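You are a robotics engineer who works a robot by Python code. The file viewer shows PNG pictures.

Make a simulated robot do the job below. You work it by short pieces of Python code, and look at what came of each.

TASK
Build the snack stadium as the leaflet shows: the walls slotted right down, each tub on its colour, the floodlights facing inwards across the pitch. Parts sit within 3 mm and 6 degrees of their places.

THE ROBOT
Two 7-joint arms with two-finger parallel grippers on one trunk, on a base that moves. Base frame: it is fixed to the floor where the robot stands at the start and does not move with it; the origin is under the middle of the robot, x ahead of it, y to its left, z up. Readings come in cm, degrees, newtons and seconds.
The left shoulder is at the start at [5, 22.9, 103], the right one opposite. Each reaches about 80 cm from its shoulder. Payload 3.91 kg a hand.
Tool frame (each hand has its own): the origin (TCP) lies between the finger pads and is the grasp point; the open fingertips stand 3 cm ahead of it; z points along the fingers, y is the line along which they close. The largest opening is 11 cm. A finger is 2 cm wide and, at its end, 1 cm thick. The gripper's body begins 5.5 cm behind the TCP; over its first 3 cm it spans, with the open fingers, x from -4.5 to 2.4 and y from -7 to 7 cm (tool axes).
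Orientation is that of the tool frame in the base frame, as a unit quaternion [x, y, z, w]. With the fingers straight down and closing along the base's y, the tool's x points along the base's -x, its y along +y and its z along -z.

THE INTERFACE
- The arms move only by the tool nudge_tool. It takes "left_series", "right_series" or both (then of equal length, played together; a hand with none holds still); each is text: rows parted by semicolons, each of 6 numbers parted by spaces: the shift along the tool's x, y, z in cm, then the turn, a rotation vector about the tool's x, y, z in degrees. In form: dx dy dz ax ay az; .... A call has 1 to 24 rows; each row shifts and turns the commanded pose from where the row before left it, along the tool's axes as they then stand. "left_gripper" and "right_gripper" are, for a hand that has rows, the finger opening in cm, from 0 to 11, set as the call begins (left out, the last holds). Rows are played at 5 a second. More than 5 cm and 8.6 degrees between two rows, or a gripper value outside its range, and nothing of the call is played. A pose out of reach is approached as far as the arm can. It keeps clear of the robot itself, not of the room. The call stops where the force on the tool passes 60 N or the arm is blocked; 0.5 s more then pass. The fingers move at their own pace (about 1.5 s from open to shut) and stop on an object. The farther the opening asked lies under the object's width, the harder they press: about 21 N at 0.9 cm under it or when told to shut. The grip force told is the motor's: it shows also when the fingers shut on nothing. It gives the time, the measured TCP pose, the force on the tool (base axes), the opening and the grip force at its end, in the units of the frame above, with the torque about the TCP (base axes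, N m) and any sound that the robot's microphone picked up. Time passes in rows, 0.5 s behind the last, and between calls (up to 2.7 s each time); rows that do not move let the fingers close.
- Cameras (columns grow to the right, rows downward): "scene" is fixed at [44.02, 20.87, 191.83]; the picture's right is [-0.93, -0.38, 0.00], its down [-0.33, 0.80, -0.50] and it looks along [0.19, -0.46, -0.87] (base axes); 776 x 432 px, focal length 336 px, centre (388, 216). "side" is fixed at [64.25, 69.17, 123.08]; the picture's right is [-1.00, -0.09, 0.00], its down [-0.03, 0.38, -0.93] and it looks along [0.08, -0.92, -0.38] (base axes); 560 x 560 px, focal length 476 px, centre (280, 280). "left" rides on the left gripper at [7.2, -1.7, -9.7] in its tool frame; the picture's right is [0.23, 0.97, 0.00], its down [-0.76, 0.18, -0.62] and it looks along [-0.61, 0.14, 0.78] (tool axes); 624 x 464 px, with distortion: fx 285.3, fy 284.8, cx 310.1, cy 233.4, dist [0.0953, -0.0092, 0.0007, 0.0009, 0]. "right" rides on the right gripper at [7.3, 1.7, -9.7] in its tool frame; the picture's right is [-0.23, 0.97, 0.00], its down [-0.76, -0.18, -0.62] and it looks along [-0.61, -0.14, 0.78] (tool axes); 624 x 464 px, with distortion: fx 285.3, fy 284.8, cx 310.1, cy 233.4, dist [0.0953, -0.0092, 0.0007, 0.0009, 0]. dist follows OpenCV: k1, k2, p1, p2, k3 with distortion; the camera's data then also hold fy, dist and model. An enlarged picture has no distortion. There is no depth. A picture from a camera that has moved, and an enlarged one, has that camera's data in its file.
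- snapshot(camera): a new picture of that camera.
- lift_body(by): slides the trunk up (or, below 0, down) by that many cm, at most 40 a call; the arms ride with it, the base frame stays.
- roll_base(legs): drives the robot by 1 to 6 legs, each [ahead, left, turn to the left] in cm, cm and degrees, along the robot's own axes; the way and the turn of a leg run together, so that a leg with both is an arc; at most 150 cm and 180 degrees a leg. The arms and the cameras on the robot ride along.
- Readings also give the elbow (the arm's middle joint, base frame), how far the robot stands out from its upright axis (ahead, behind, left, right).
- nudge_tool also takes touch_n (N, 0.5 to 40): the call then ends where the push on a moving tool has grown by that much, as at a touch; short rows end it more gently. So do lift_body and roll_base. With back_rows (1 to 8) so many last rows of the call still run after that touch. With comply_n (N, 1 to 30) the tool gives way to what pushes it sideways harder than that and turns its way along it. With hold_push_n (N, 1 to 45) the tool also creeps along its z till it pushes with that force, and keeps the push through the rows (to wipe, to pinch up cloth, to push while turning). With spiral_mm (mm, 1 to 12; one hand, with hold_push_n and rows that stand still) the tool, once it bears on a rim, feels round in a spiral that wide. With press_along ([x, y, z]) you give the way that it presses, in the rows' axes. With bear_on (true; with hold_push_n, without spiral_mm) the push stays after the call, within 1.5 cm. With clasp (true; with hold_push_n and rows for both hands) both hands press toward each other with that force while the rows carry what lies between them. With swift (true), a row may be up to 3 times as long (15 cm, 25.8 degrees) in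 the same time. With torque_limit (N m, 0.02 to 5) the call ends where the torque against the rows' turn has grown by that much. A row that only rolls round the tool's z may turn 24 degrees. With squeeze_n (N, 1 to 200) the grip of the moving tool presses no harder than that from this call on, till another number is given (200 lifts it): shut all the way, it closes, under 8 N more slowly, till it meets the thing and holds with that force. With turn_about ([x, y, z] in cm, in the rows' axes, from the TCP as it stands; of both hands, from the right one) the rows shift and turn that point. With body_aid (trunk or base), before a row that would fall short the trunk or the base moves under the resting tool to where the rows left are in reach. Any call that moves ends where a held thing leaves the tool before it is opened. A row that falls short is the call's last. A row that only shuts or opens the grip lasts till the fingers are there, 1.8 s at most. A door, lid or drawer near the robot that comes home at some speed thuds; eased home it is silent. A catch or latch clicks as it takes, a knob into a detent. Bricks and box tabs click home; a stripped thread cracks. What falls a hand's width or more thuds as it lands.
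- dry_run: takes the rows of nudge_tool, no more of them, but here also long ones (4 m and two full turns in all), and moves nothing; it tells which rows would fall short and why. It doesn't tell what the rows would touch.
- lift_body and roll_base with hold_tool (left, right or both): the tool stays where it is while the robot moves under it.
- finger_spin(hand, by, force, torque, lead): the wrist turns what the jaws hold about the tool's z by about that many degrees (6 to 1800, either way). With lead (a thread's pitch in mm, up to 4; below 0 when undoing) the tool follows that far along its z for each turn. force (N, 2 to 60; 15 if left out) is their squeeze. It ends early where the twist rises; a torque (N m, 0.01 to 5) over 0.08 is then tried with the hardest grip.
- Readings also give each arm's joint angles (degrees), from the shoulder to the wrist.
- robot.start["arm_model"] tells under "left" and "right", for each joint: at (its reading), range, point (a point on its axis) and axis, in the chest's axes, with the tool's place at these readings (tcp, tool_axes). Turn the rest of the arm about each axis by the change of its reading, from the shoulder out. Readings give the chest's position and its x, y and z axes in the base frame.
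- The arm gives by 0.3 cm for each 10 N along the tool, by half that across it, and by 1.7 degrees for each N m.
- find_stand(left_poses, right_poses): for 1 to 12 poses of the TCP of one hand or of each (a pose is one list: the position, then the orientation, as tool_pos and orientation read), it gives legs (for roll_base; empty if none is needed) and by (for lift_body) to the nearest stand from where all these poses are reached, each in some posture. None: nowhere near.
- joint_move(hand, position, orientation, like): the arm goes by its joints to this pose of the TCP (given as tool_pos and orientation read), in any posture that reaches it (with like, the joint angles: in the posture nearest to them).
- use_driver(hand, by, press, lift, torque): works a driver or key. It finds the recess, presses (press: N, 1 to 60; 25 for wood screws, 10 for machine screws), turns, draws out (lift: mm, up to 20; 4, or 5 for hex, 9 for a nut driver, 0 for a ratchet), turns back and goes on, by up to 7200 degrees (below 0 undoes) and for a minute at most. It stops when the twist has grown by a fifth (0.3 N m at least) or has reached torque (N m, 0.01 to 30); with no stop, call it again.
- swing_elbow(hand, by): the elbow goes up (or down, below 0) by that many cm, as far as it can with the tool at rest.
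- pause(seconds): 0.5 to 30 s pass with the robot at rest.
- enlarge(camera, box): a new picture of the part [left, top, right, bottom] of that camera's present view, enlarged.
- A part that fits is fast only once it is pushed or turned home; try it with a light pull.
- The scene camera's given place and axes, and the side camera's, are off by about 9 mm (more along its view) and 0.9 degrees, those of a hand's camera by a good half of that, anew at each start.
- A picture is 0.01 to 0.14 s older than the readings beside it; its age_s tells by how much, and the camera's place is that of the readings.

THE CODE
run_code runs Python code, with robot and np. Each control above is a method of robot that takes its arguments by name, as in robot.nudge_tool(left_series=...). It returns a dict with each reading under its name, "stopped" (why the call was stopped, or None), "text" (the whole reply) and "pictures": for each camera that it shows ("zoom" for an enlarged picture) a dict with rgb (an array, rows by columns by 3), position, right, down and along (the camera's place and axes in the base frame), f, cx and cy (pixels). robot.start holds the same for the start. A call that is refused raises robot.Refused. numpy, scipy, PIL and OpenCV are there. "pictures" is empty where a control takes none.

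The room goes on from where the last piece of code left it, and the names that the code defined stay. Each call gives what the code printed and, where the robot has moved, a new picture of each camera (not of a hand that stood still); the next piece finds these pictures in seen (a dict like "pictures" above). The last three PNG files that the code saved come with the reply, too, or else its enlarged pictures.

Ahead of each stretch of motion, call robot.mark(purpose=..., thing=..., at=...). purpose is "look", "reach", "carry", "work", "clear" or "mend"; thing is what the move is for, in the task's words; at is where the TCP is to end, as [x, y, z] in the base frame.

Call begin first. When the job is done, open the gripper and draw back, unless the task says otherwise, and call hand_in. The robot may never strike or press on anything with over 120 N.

Request:
begin()

```text
The code runs in /workdir/runs/start0.
time_s: 0.0
left_tool_pos: [40.98, -7.85, 110.42]
left_orientation: [-0.001, 1.0, 0.0, 0.0]
left_ft_force: [0.4, 0.0, -0.5]
left_moment: [0.02, -0.01, -0.04]
left_finger_gap: 10.99
left_grip_force: 0.0
left_joint angles: [114.1, -5.7, -70.3, 63.0, 105.4, -115.2, 76.5]
left_elbow: [32.78, 17.91, 116.24]
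right_tool_pos: [28.54, -30.23, 111.96]
right_orientation: [0.001, 1.0, 0.001, 0.0]
right_ft_force: [0.5, -0.7, -0.2]
right_moment: [-0.03, -0.04, 0.02]
right_finger_gap: 11.01
right_grip_force: 0.1
right_joint angles: [0.0, 122.9, 39.5, 112.4, -42.6, 106.6, -138.0]
right_elbow: [6.64, -48.08, 120.97]
trunk travel left (down, up): [-25.0, 25.3]
robot x, y, heading: [0.14, 0.18, 0.2]
stands out: [45.4, 29.5, 29.5, 55.6]
chest position: [0.05, -0.02, 103.02]
chest axes: [[1.0, 0.0, 0.0], [0.0, 1.0, 0.0], [0.0, 0.0, 1.0]]
at 0 s; pictures: scene, right, left, side
```

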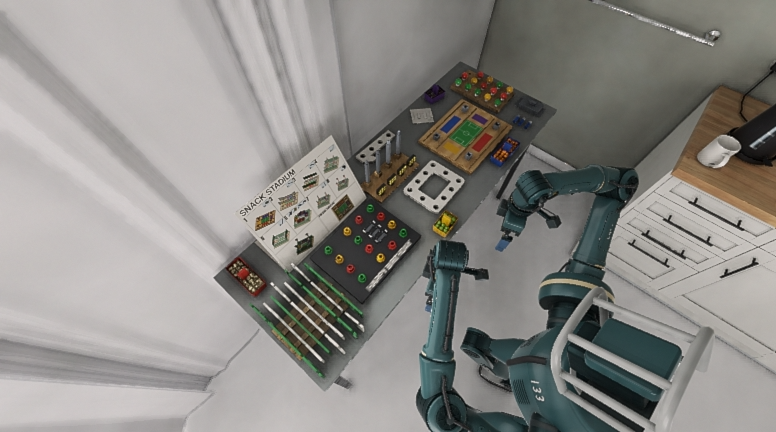

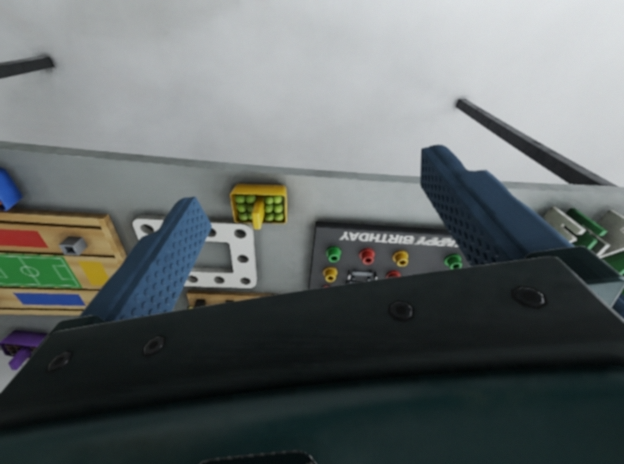

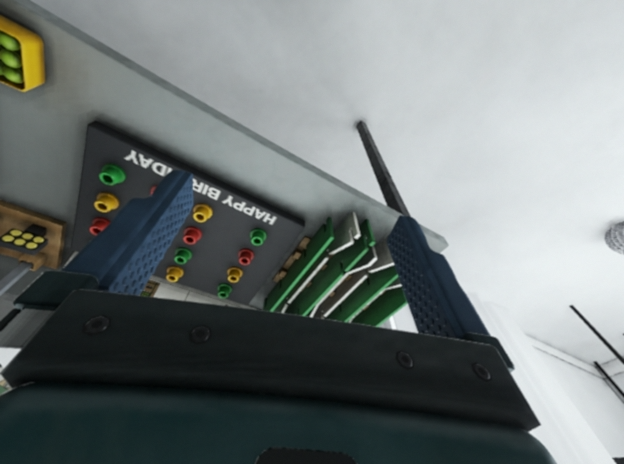

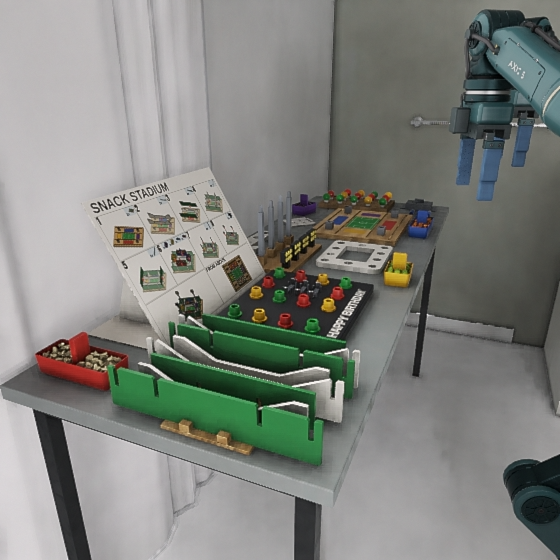

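```python
print(robot.start.keys())
print(robot.start['arm_model'])
from PIL import Image
def sv(p,name): Image.fromarray(p['rgb']).save(name)
r=robot.enlarge(camera='side',box=[80,155,280,355]); print(r['text']); print({k:v for k,v in r['pictures']['zoom'].items() if k!='rgb'}, r['pictures']['zoom']['rgb'].shape); sv(r['pictures']['zoom'],'a.png')
r=robot.enlarge(camera='scene',box=[230,125,380,275]); sv(r['pictures']['zoom'],'b.png')
r=robot.enlarge(camera='scene',box=[400,55,560,195]); sv(r['pictures']['zoom'],'c.png')
```

```text
dict_keys(['stopped', 'text', 'time_s', 'left_tool_pos', 'left_orientation', 'left_ft_force', 'left_moment', 'left_finger_gap', 'left_grip_force', 'left_joint angles', 'left_elbow', 'right_tool_pos', 'right_orientation', 'right_ft_force', 'right_moment', 'right_finger_gap', 'right_grip_force', 'right_joint angles', 'right_elbow', 'trunk travel left (down, up)', 'robot x, y, heading', 'stands out', 'chest position', 'chest axes', 'pictures', 'arm_model'])
{'left': {'at': [114.14, -5.68, -70.29, 63.03, 105.39, -115.17, 76.47], 'range': [[-66.0, 170.0], [-23.0, 147.0], [-147.0, 147.0], [2.0, 144.0], [-164.0, 164.0], [-115.0, 115.0], [-172.0, 172.0]], 'point': [[5.0, 16.46, 0.0], [5.0, 22.9, 0.0], [13.44, 21.98, 3.79], [32.7, 17.96, 13.16], [36.57, 10.19, 17.72], [40.92, -7.76, 26.38], [40.92, -7.76, 20.88]], 'axis': [[0.0, -1.0, 0.0], [-0.409, 0.0, 0.9125], [-0.908, 0.0989, -0.407], [0.3546, -0.3356, -0.8727], [-0.2131, 0.8798, -0.4249], [-0.9719, -0.2355, -0.0002], [-0.0001, -0.0004, 1.0]], 'slides': [False, False, False, False, False, False, False], 'tcp': [40.92, -7.75, 7.38], 'tool_axes': [[-1.0, -0.0015, -0.0001], [-0.0015, 1.0, 0.0004], [0.0001, 0.0004, -1.0]]}, 'right': {'at': [-0.03, 122.94, 39.52, 112.38, -42.55, 106.62, -138.03], 'range':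 [[-66.0, 170.0], [-23.0, 147.0], [-147.0, 147.0], [2.0, 144.0], [-164.0, 164.0], [-115.0, 115.0], [-172.0, 172.0]], 'point': [[5.0, -16.46, 0.0], [5.0, -22.9, 0.0], [5.0, -30.71, 5.06], [6.55, -48.23, 17.92], [13.99, -43.37, 22.08], [28.54, -30.33, 27.93], [28.55, -30.33, 22.43]], 'axis': [[0.0, -1.0, 0.0], [-1.0, 0.0, 0.0006], [0.0003, -0.8393, 0.5437], [-0.636, 0.4194, 0.6478], [0.7134, 0.6395, 0.2864], [-0.6674, 0.7447, -0.0003], [0.0004, 0.0001, -1.0]], 'slides': [False, False, False, False, False, False, False], 'tcp': [28.55, -30.33, 8.93], 'tool_axes': [[-1.0, 0.0017, -0.0004], [0.0017, 1.0, 0.0001], [0.0004, 0.0001, -1.0]]}}
2.80 times; it has an f, cx and cy of its own
{'position': array([ 64.25,  69.17, 123.08]), 'right': array([-0.9961, -0.0884,  0.    ]), 'down': array([-0.0335,  0.3776, -0.9254]), 'along': array([ 0.0818, -0.9218, -0.3791]), 'f': 1333.4, 'cx': 560.0, 'cy': 350.0, 'age_s': 0.089} (560, 560, 3)
at 0 s; pictures: a.png, b.png, c.png
```

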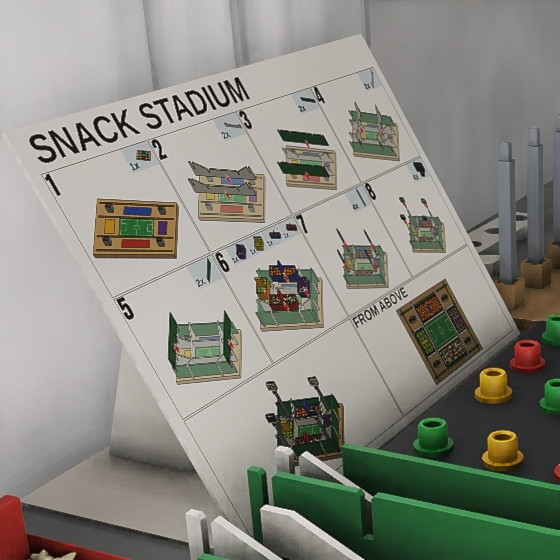

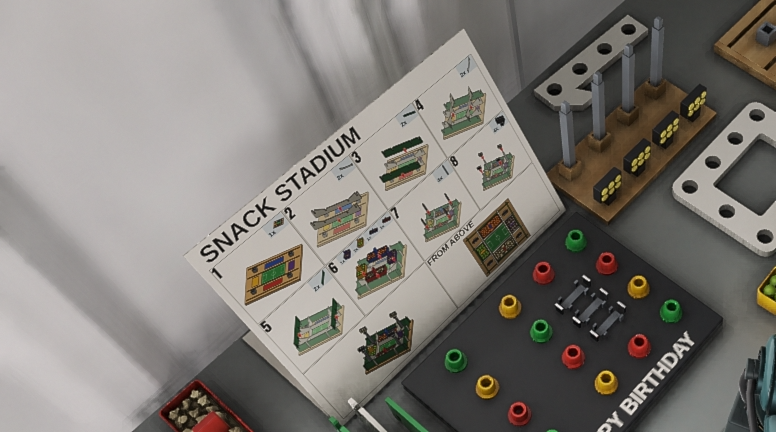

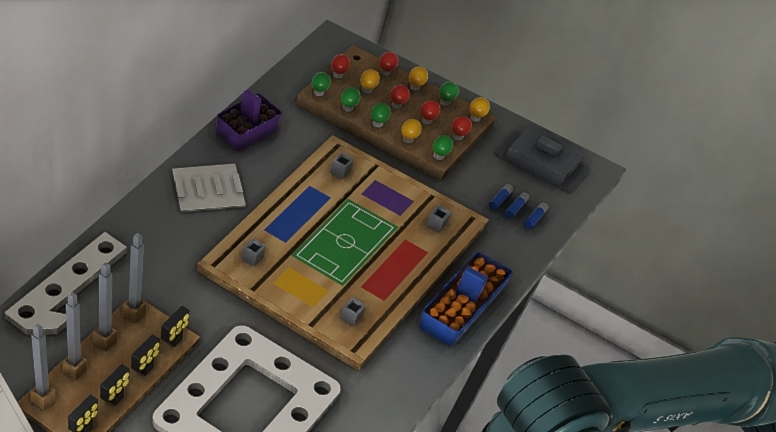

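```python
def zoom(cam,box,name=None,scale=1):
    r=robot.enlarge(camera=cam,box=box); p=r['pictures']['zoom']
    if name:
        im=Image.fromarray(p['rgb'])
        if scale!=1: im=im.resize((int(im.width*scale),int(im.height*scale)),Image.LANCZOS)
        im.save(name)
    return p
zoom('side',[100,190,190,280],'a.png',1.8)
zoom('side',[160,170,250,260],'b.png',1.8)
zoom('side',[120,235,210,325],'c.png',1.8)
```

```text
at 0 s; pictures: a.png, b.png, c.png
```

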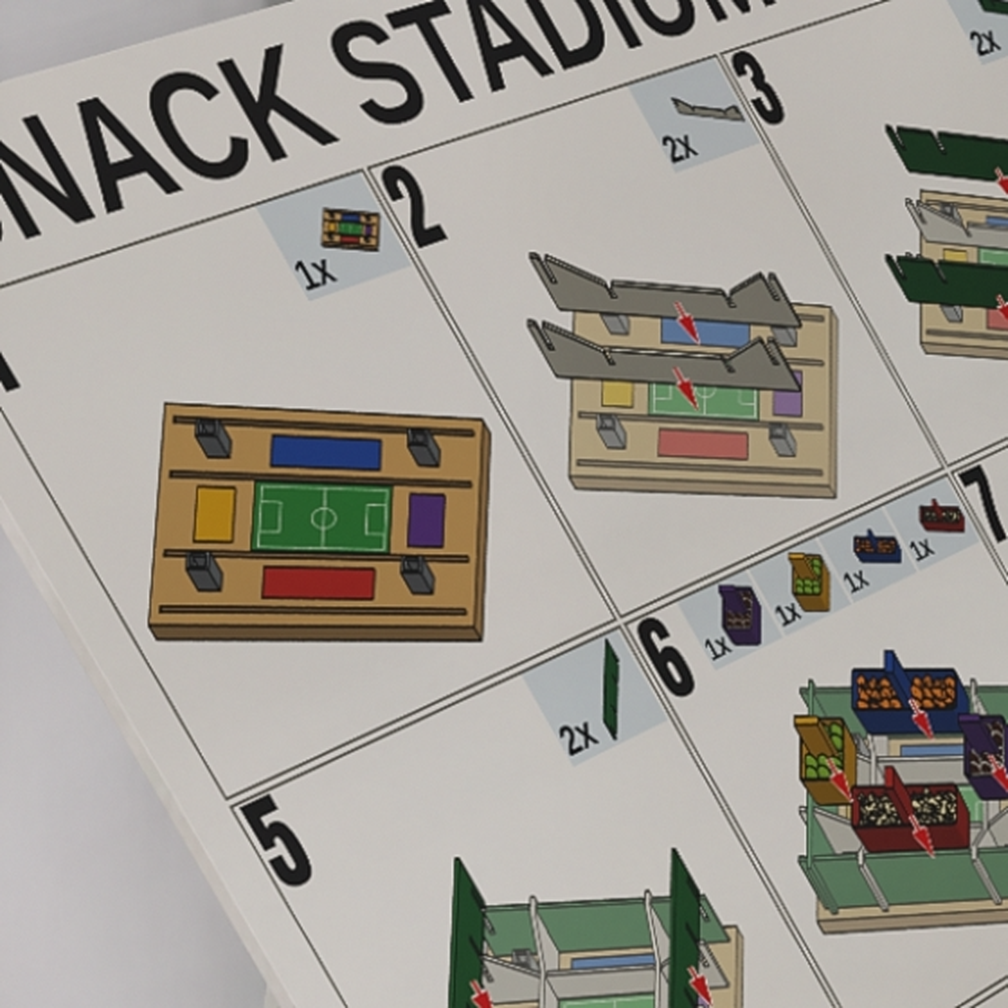

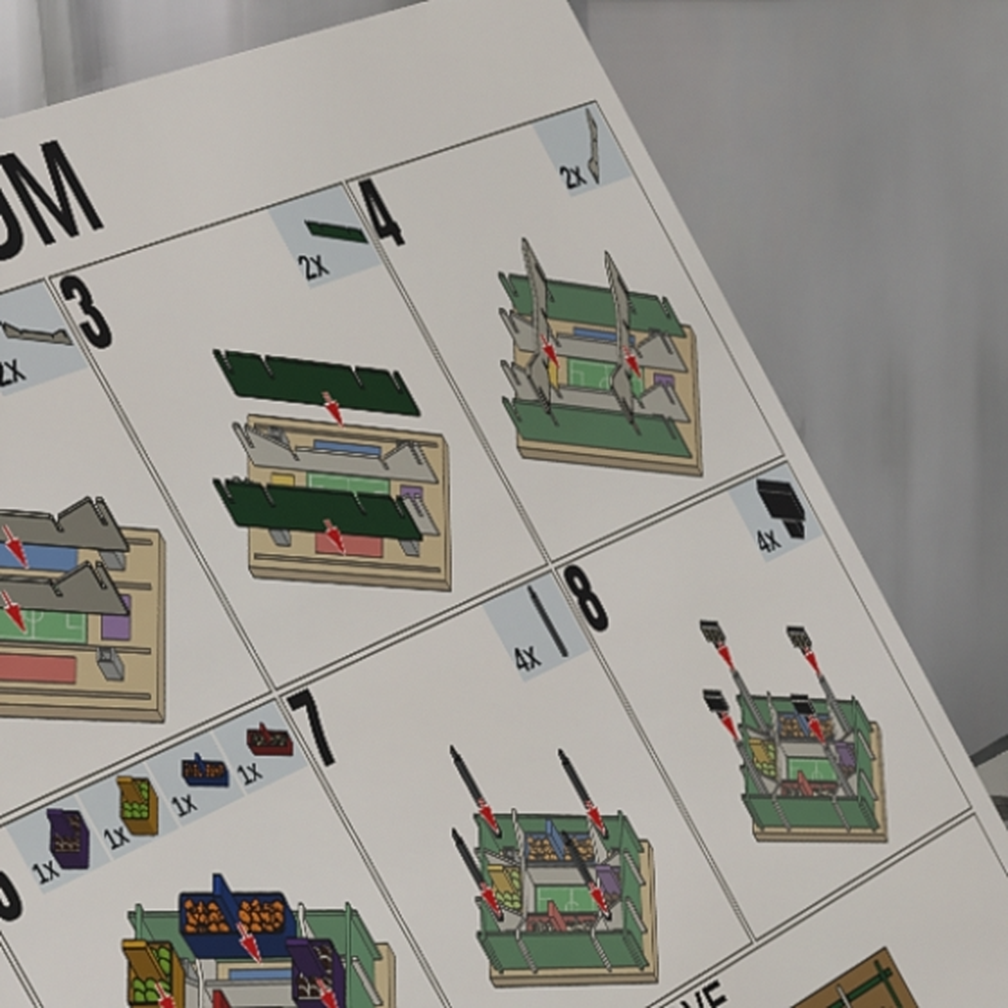

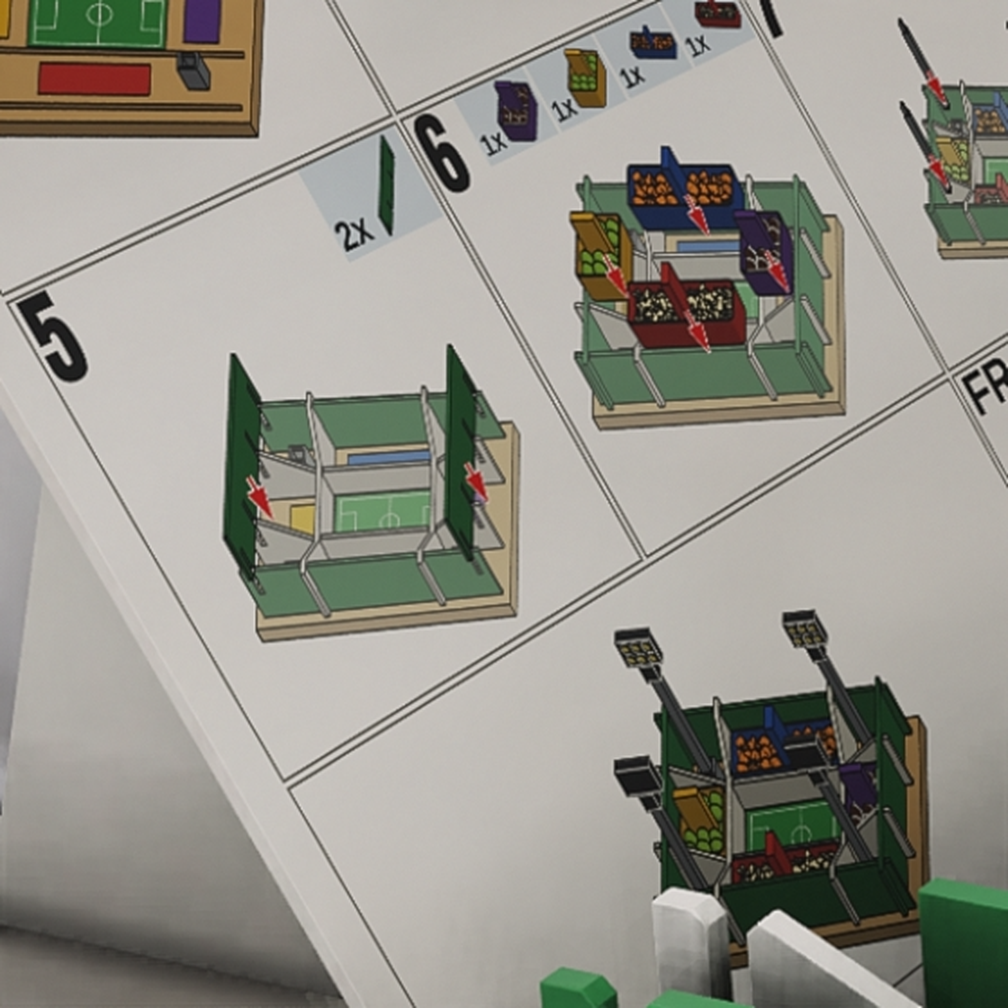

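```python
zoom('scene',[285,170,357,242],'a.png',1.8)
zoom('side',[100,290,380,480],'b.png',1.8)
zoom('scene',[215,245,385,385],'c.png',1.8)
```

```text
at 0 s; pictures: a.png, b.png, c.png
```

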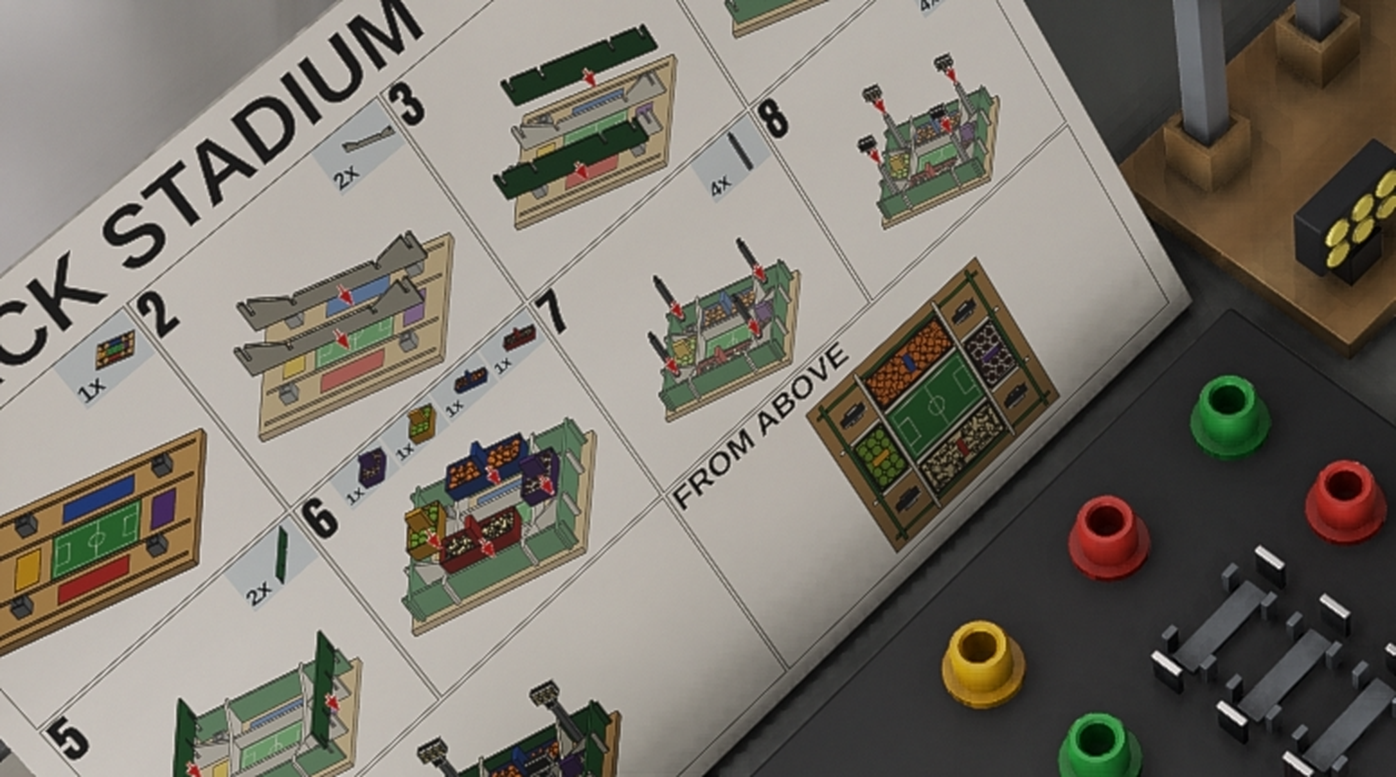

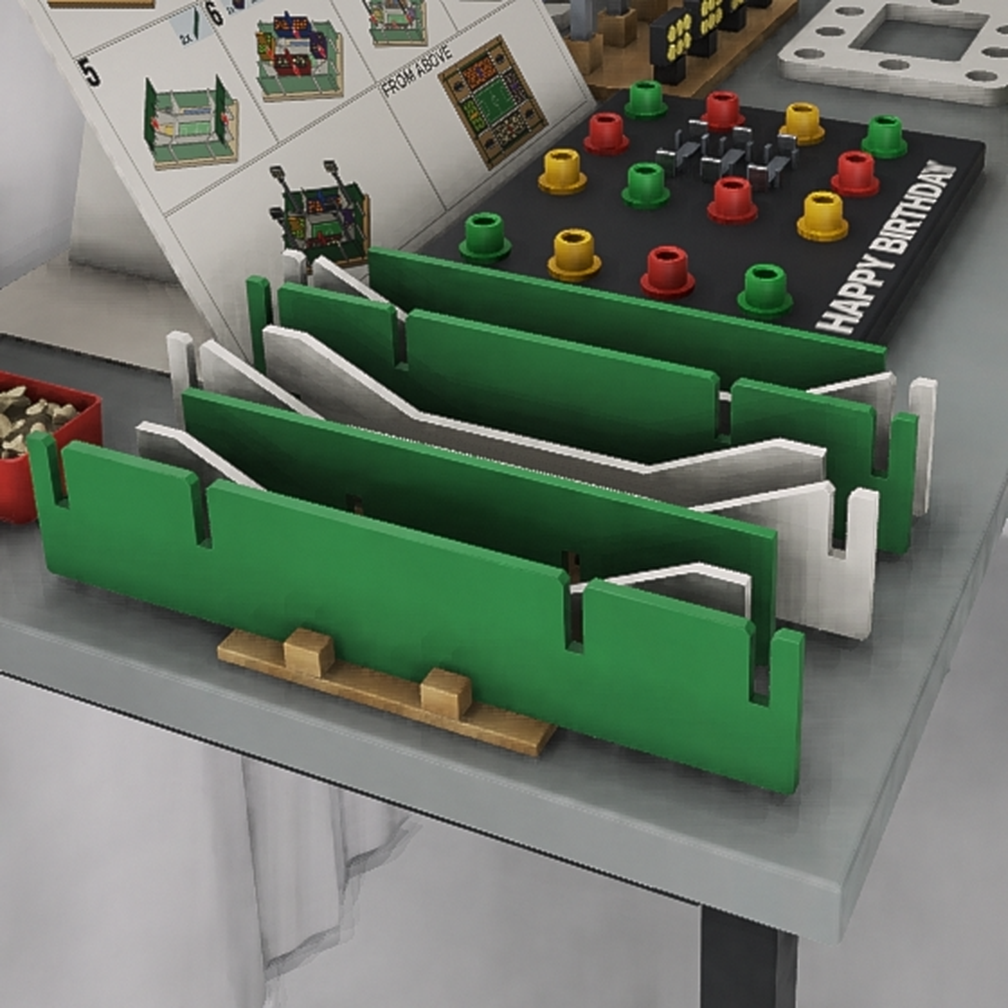

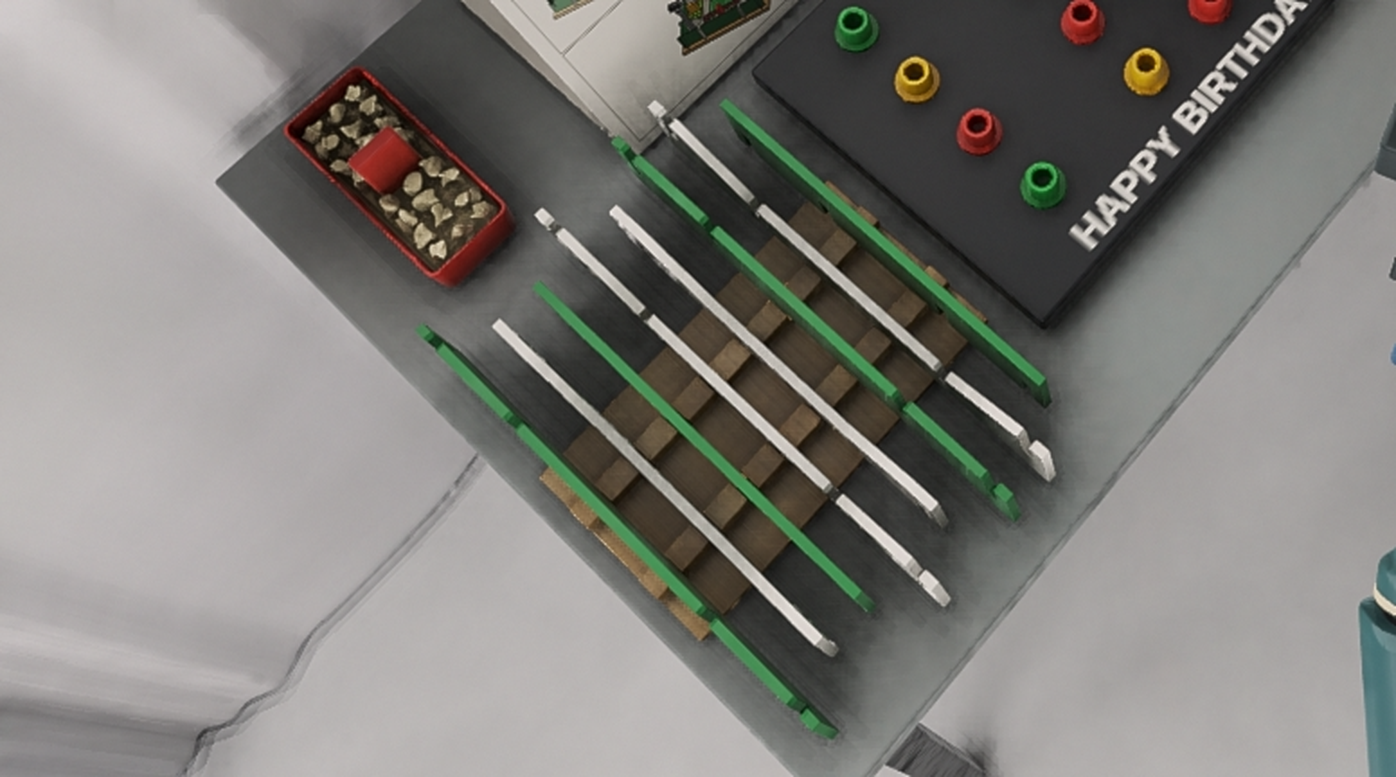

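```python
import cv2
from scipy.spatial.transform import Rotation as Rot
np.set_printoptions(precision=3,suppress=True,linewidth=160)
P0=robot.start['pictures']
for k,p in P0.items(): print(k,{a:b for a,b in p.items() if a!='rgb'})
def mosaic(cam,box,S=6):
    p0=P0[cam]; H,W=p0['rgb'].shape[:2]
    x0,y0,x1,y1=box
    out=np.zeros((int((y1-y0)*S),int((x1-x0)*S),3),np.uint8)
    bw,bh=W//S,H//S
    for yy in range(y0,y1,bh-2):
        for xx in range(x0,x1,bw-2):
            a=min(xx,W-bw); b=min(yy,H-bh)
            p=robot.enlarge(camera=cam,box=[a,b,a+bw,b+bh])['pictures']['zoom']
            s=p['f']/p0['f']
            # mosaic px (u,v): f*S, cx=(cx0-x0)*S
            k=S/s
            M=np.array([[k,0,(p0['cx']-x0)*S-k*p['cx']+0.5*k-0.5],[0,k,(p0['cy']-y0)*S-k*p['cy']+0.5*k-0.5]])
            w=cv2.warpAffine(p['rgb'],M,(out.shape[1],out.shape[0]),flags=cv2.INTER_CUBIC)
            m=cv2.warpAffine(np.pad(np.ones((p['rgb'].shape[0]-4,p['rgb'].shape[1]-4),np.float32),2),M,(out.shape[1],out.shape[0]))>0.99
            out[m]=w[m]
    return dict(rgb=out,position=p0['position'],right=p0['right'],down=p0['down'],along=p0['along'],f=p0['f']*S,cx=(p0['cx']-x0)*S,cy=(p0['cy']-y0)*S)
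MS=mosaic('scene',[200,50,570,400]); MD=mosaic('side',[0,160,470,520])
print(MS['rgb'].shape,MD['rgb'].shape)
Image.fromarray(MS['rgb']).save('MS.png');Image.fromarray(MD['rgb']).save('MD.png')
```

```text
scene {'position': array([ 44.02,  20.87, 191.83]), 'right': array([-0.926, -0.378,  0.   ]), 'down': array([-0.328,  0.802, -0.5  ]), 'along': array([ 0.189, -0.463, -0.866]), 'f': 336.5, 'cx': 388.0, 'cy': 216.0, 'age_s': 0.06}
right {'position': array([ 21.32, -28.63, 121.63]), 'right': array([0.23 , 0.973, 0.002]), 'down': array([ 0.761, -0.18 ,  0.623]), 'along': array([ 0.607, -0.142, -0.782]), 'f': 285.3, 'cx': 310.1, 'cy': 233.4, 'fy': 284.8, 'dist': array([ 0.095, -0.009,  0.001,  0.001,  0.   ]), 'model': 'radial', 'age_s': 0.04}
left {'position': array([ 33.68,  -9.42, 120.13]), 'right': array([-0.228,  0.974, -0.001]), 'down': array([0.761, 0.179, 0.623]), 'along': array([ 0.607,  0.141, -0.782]), 'f': 285.3, 'cx': 310.1, 'cy': 233.4, 'fy': 284.8, 'dist': array([ 0.095, -0.009,  0.001,  0.001,  0.   ]), 'model': 'radial', 'age_s': 0.046}
side {'position': array([ 64.25,  69.17, 123.08]), 'right': array([-0.996, -0.088,  0.   ]), 'down': array([-0.034,  0.378, -0.925]), 'along': array([ 0.082, -0.922, -0.379]), 'f': 476.2, 'cx': 280.0, 'cy': 280.0, 'age_s': 0.089}
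(2100, 2220, 3) (2160, 2820, 3)
at 0 s; pictures: none, as the robot has not moved
```

View /workdir/runs/start0/MS.png

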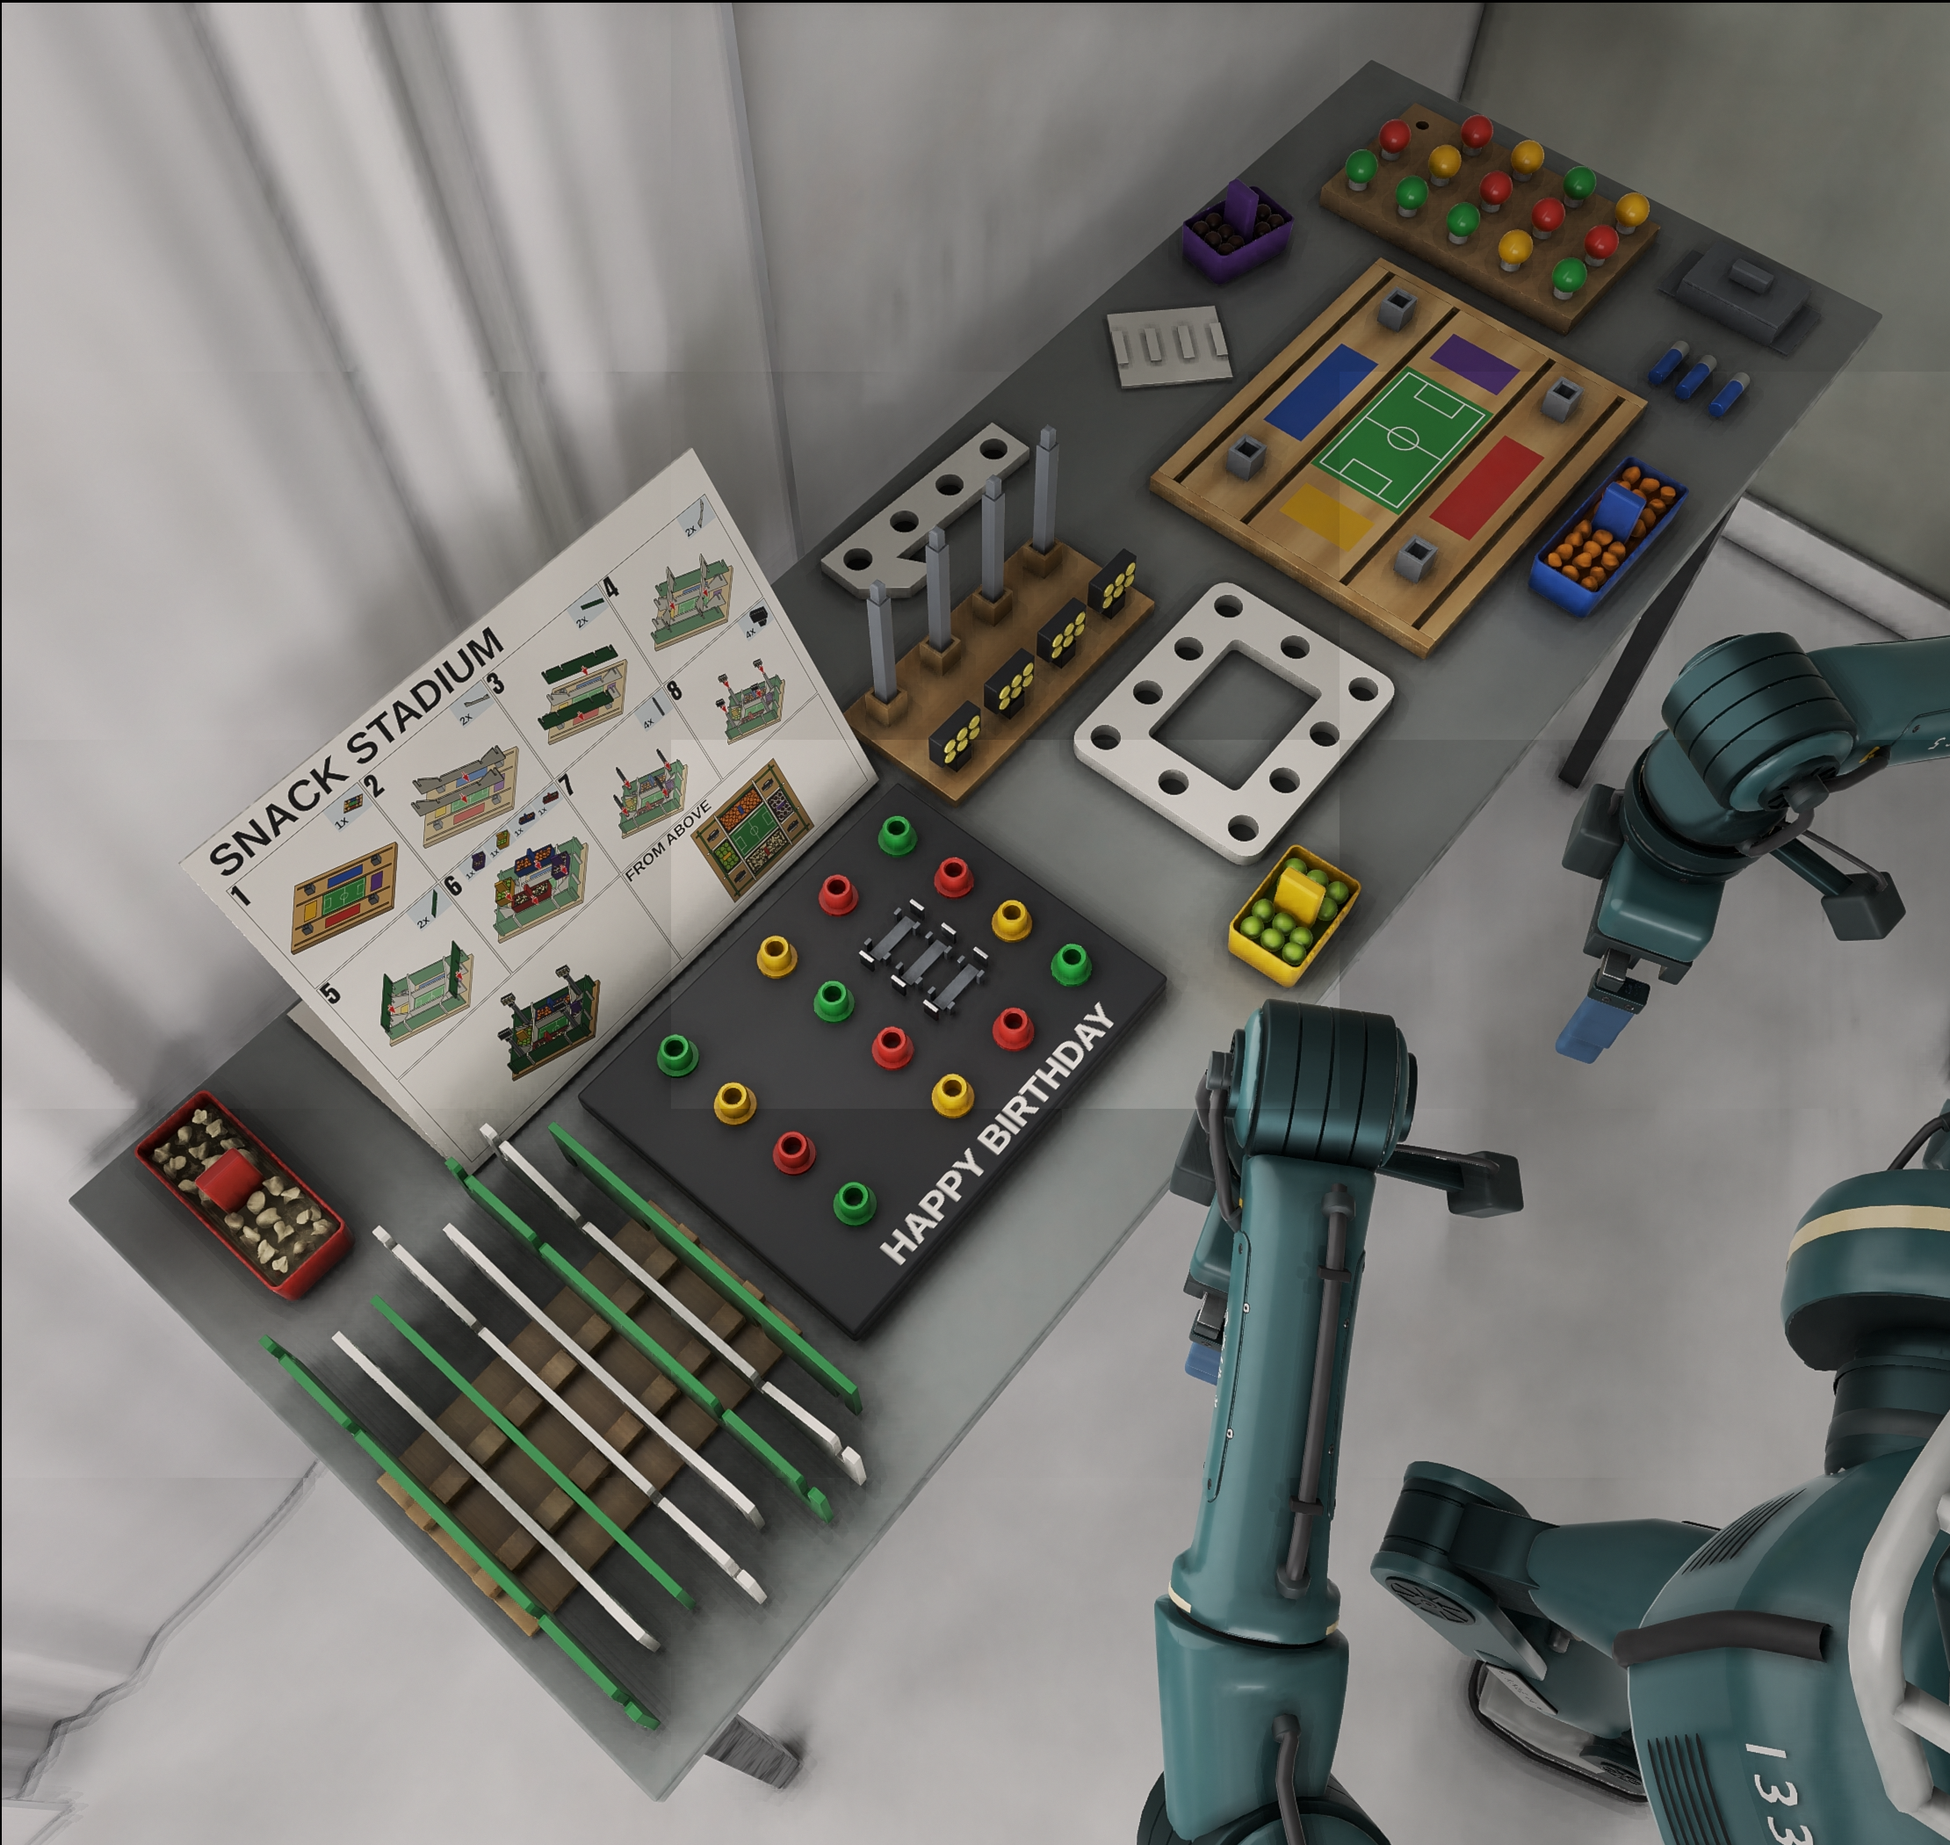

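View /workdir/runs/start0/MD.png

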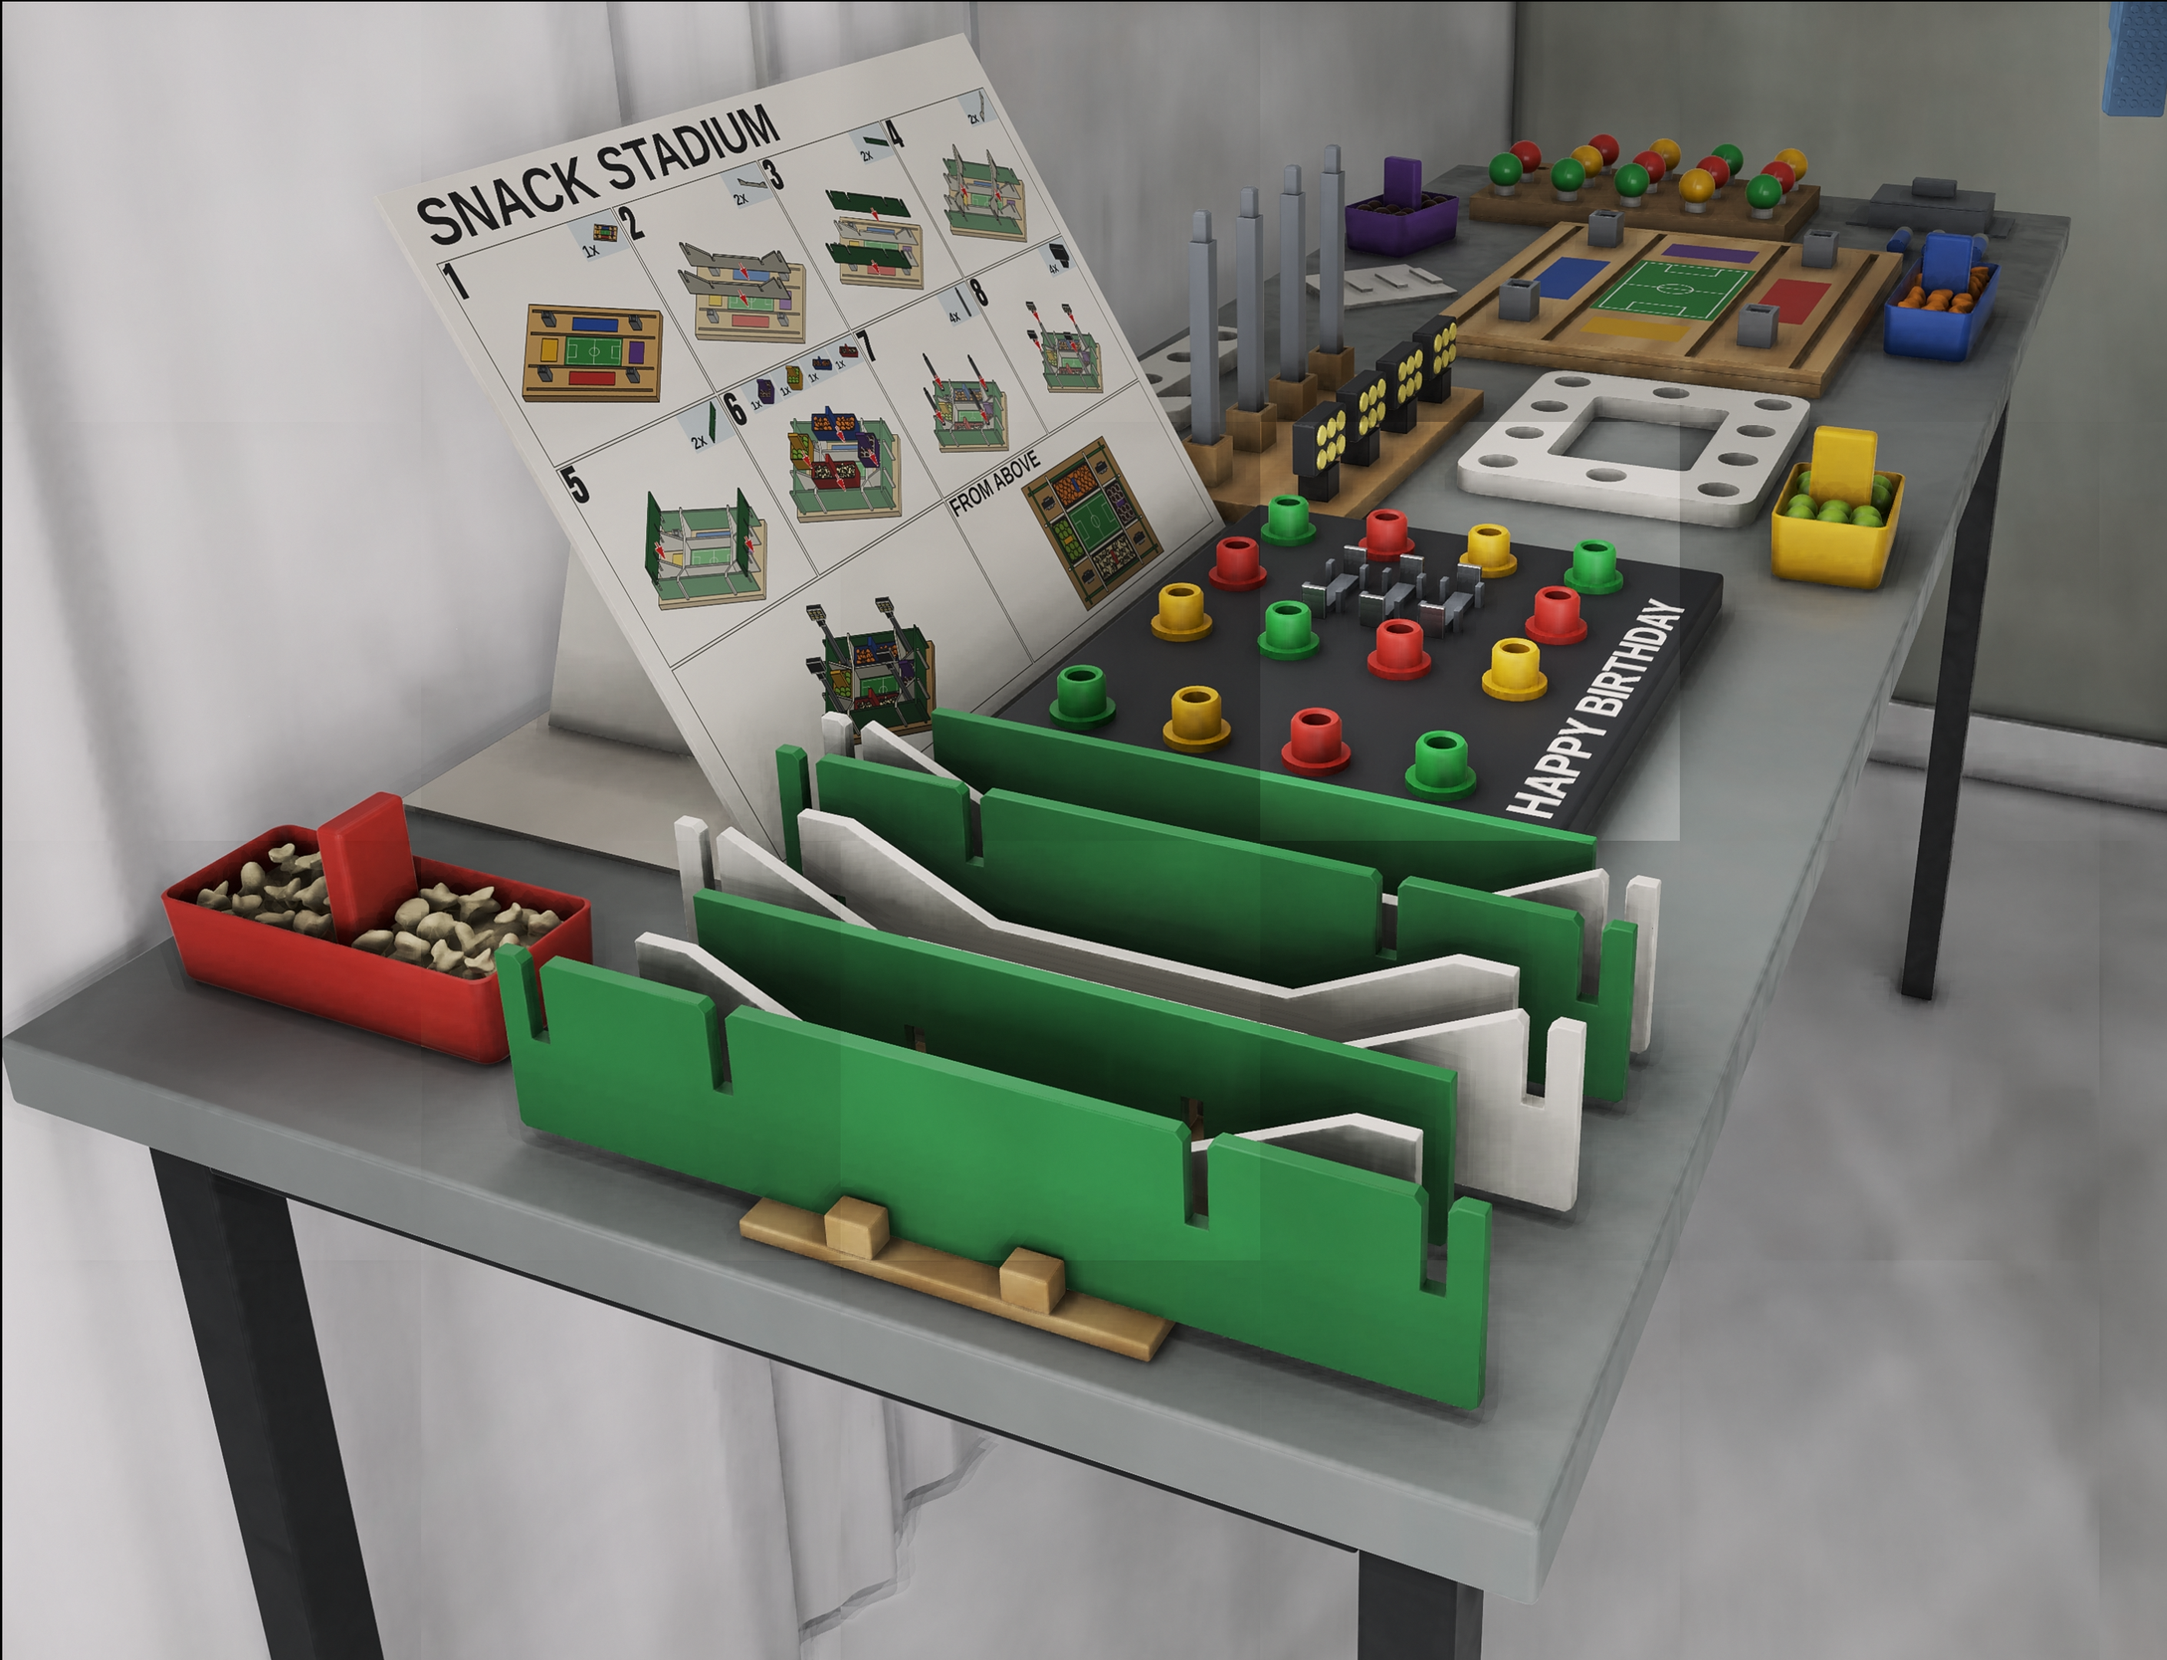

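```python
def camR(p):
    R=np.array([p['right'],p['down'],p['along']],float)
    u,s,vt=np.linalg.svd(R); return u@vt
def ray(p,uv):
    R=camR(p)
    if 'dist' in p and p.get('dist') is not None:
        K=np.array([[p['f'],0,p['cx']],[0,p.get('fy',p['f']),p['cy']],[0,0,1]])
        xy=cv2.undistortPoints(np.array([[uv]],float),K,np.array(p['dist'],float))[0,0]
    else: xy=np.array([(uv[0]-p['cx'])/p['f'],(uv[1]-p['cy'])/p.get('fy',p['f'])])
    d=R.T@np.array([xy[0],xy[1],1.]); return np.array(p['position'],float),d/np.linalg.norm(d)
def proj(p,X):
    X=np.atleast_2d(np.array(X,float)); R=camR(p); c=(X-np.array(p['position']))@R.T
    x=c[:,0]/c[:,2];y=c[:,1]/c[:,2]
    if 'dist' in p and p.get('dist') is not None:
        k1,k2,p1,p2,k3=p['dist']; r2=x*x+y*y; g=1+k1*r2+k2*r2*r2+k3*r2**3
        x,y=x*g+2*p1*x*y+p2*(r2+2*x*x), y*g+p1*(r2+2*y*y)+2*p2*x*y
    return np.c_[p['cx']+p['f']*x,p['cy']+p.get('fy',p['f'])*y]
def tri(*obs):
    A=np.zeros((3,3));b=np.zeros(3);rs=[ray(p,uv) for p,uv in obs]
    for o,d in rs:
        M=np.eye(3)-np.outer(d,d);A+=M;b+=M@o
    X=np.linalg.solve(A,b); return X,max(np.linalg.norm(np.cross(X-o,d)) for o,d in rs)
def onz(p,uv,z):
    o,d=ray(p,uv); return o+d*(z-o[2])/d[2]
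a=2220/1983;b=2820/2193
pairs={'tabFL':((672,1832),(1558,1552)),'tabBL':((70,1221),(3,1051)),'tabFR':((1914,321),(2095,220)),'tabBR':((1395,61),(1474,168)),
'pitchC':((1426,446),(1696,292)),'boardFL':((1452,655),(1843,383)),'boardFR':((1674,409),(1925,257)),'boardBR':((1405,263),(1579,225)),
'mast1':((893,596),(1216,215)),'mast4':((1066,436),(1348,149)),'yel':((1322,894),(1868,436)),'blue':((1654,503),(1974,239)),'purple':((1267,192),(1420,160)),'red':((228,1194),(364,820)),
'w1near':((656,1750),(1490,1216)),'w1far':((271,1365),(518,960)),'w8far':((563,1147),(948,720)),'w8near':((868,1416),(1614,850)),
'leafTL':((182,877),(380,197)),'leafTR':((704,456),(975,34)),'lamp1':((968,734),(1335,417)),'sock':((1440,558),(1779,312))}
for k,(u,v) in pairs.items():
    X,e=tri((MS,np.array(u)*a),(MD,np.array(v)*b)); print(k,X,round(e,2))
```

```text
tabFL [62.497 23.829 76.397] 1.0
tabBL [117.031   6.539  76.672] 0.29
tabFR [  14.873 -123.929   78.001] 1.51
tabBR [  68.078 -142.374   77.54 ] 1.2
pitchC [ 51.023 -91.429  79.707] 1.31
boardFL [ 43.149 -71.305  79.345] 1.43
boardFR [  32.639 -103.459   79.638] 1.41
boardBR [  58.906 -112.511   79.413] 1.18
mast1 [ 80.461 -49.372  94.754] 0.77
mast4 [ 74.698 -67.567  94.744] 0.94
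yel [ 46.009 -43.42   85.208] 1.37
blue [ 32.561 -86.77   85.204] 1.36
purple [  71.908 -109.909   85.115] 1.05
red [104.224   2.328  84.344] 0.16
w1near [64.192 20.349 84.31 ] 0.58
w1far [95.388 10.369 84.19 ] 0.45
w8far [86.    -8.448 83.964] 0.61
w8near [60.534 -0.095 84.244] 1.04
leafTL [106.08   -9.09  104.346] 0.28
leafTR [ 92.911 -48.312 104.475] 0.64
lamp1 [ 74.031 -47.446  84.06 ] 1.07
sock [ 46.632 -77.969  82.102] 1.31
at 0 s; pictures: none, as the robot has not moved
```

```python
def crop(p,box,s=1):
    x0,y0,x1,y1=[int(v) for v in box]
    H,W=p['rgb'].shape[:2]
    M=np.array([[s,0,-x0*s+0.5*s-0.5],[0,s,-y0*s+0.5*s-0.5]],float)
    im=cv2.warpAffine(p['rgb'],M,(int((x1-x0)*s),int((y1-y0)*s)),flags=cv2.INTER_CUBIC)
    q=dict(p); q.update(rgb=im,f=p['f']*s,cx=(p['cx']-x0)*s,cy=(p['cy']-y0)*s)
    if 'fy' in p: q['fy']=p['fy']*s
    return q
def gam(im,g=0.7): return (255*(im/255.)**g).astype(np.uint8)
A=crop(MS,[1290,270,1940,770],2.4); Image.fromarray(gam(A['rgb'])).save('a.png')
B=crop(MD,[1500,160,2000,700],2.4); Image.fromarray(gam(B['rgb'])).save('b.png')
C=crop(MD,[1850,220,2650,560],2); Image.fromarray(gam(C['rgb'])).save('c.png')
```

```text
at 0 s; pictures: a.png, b.png, c.png
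```

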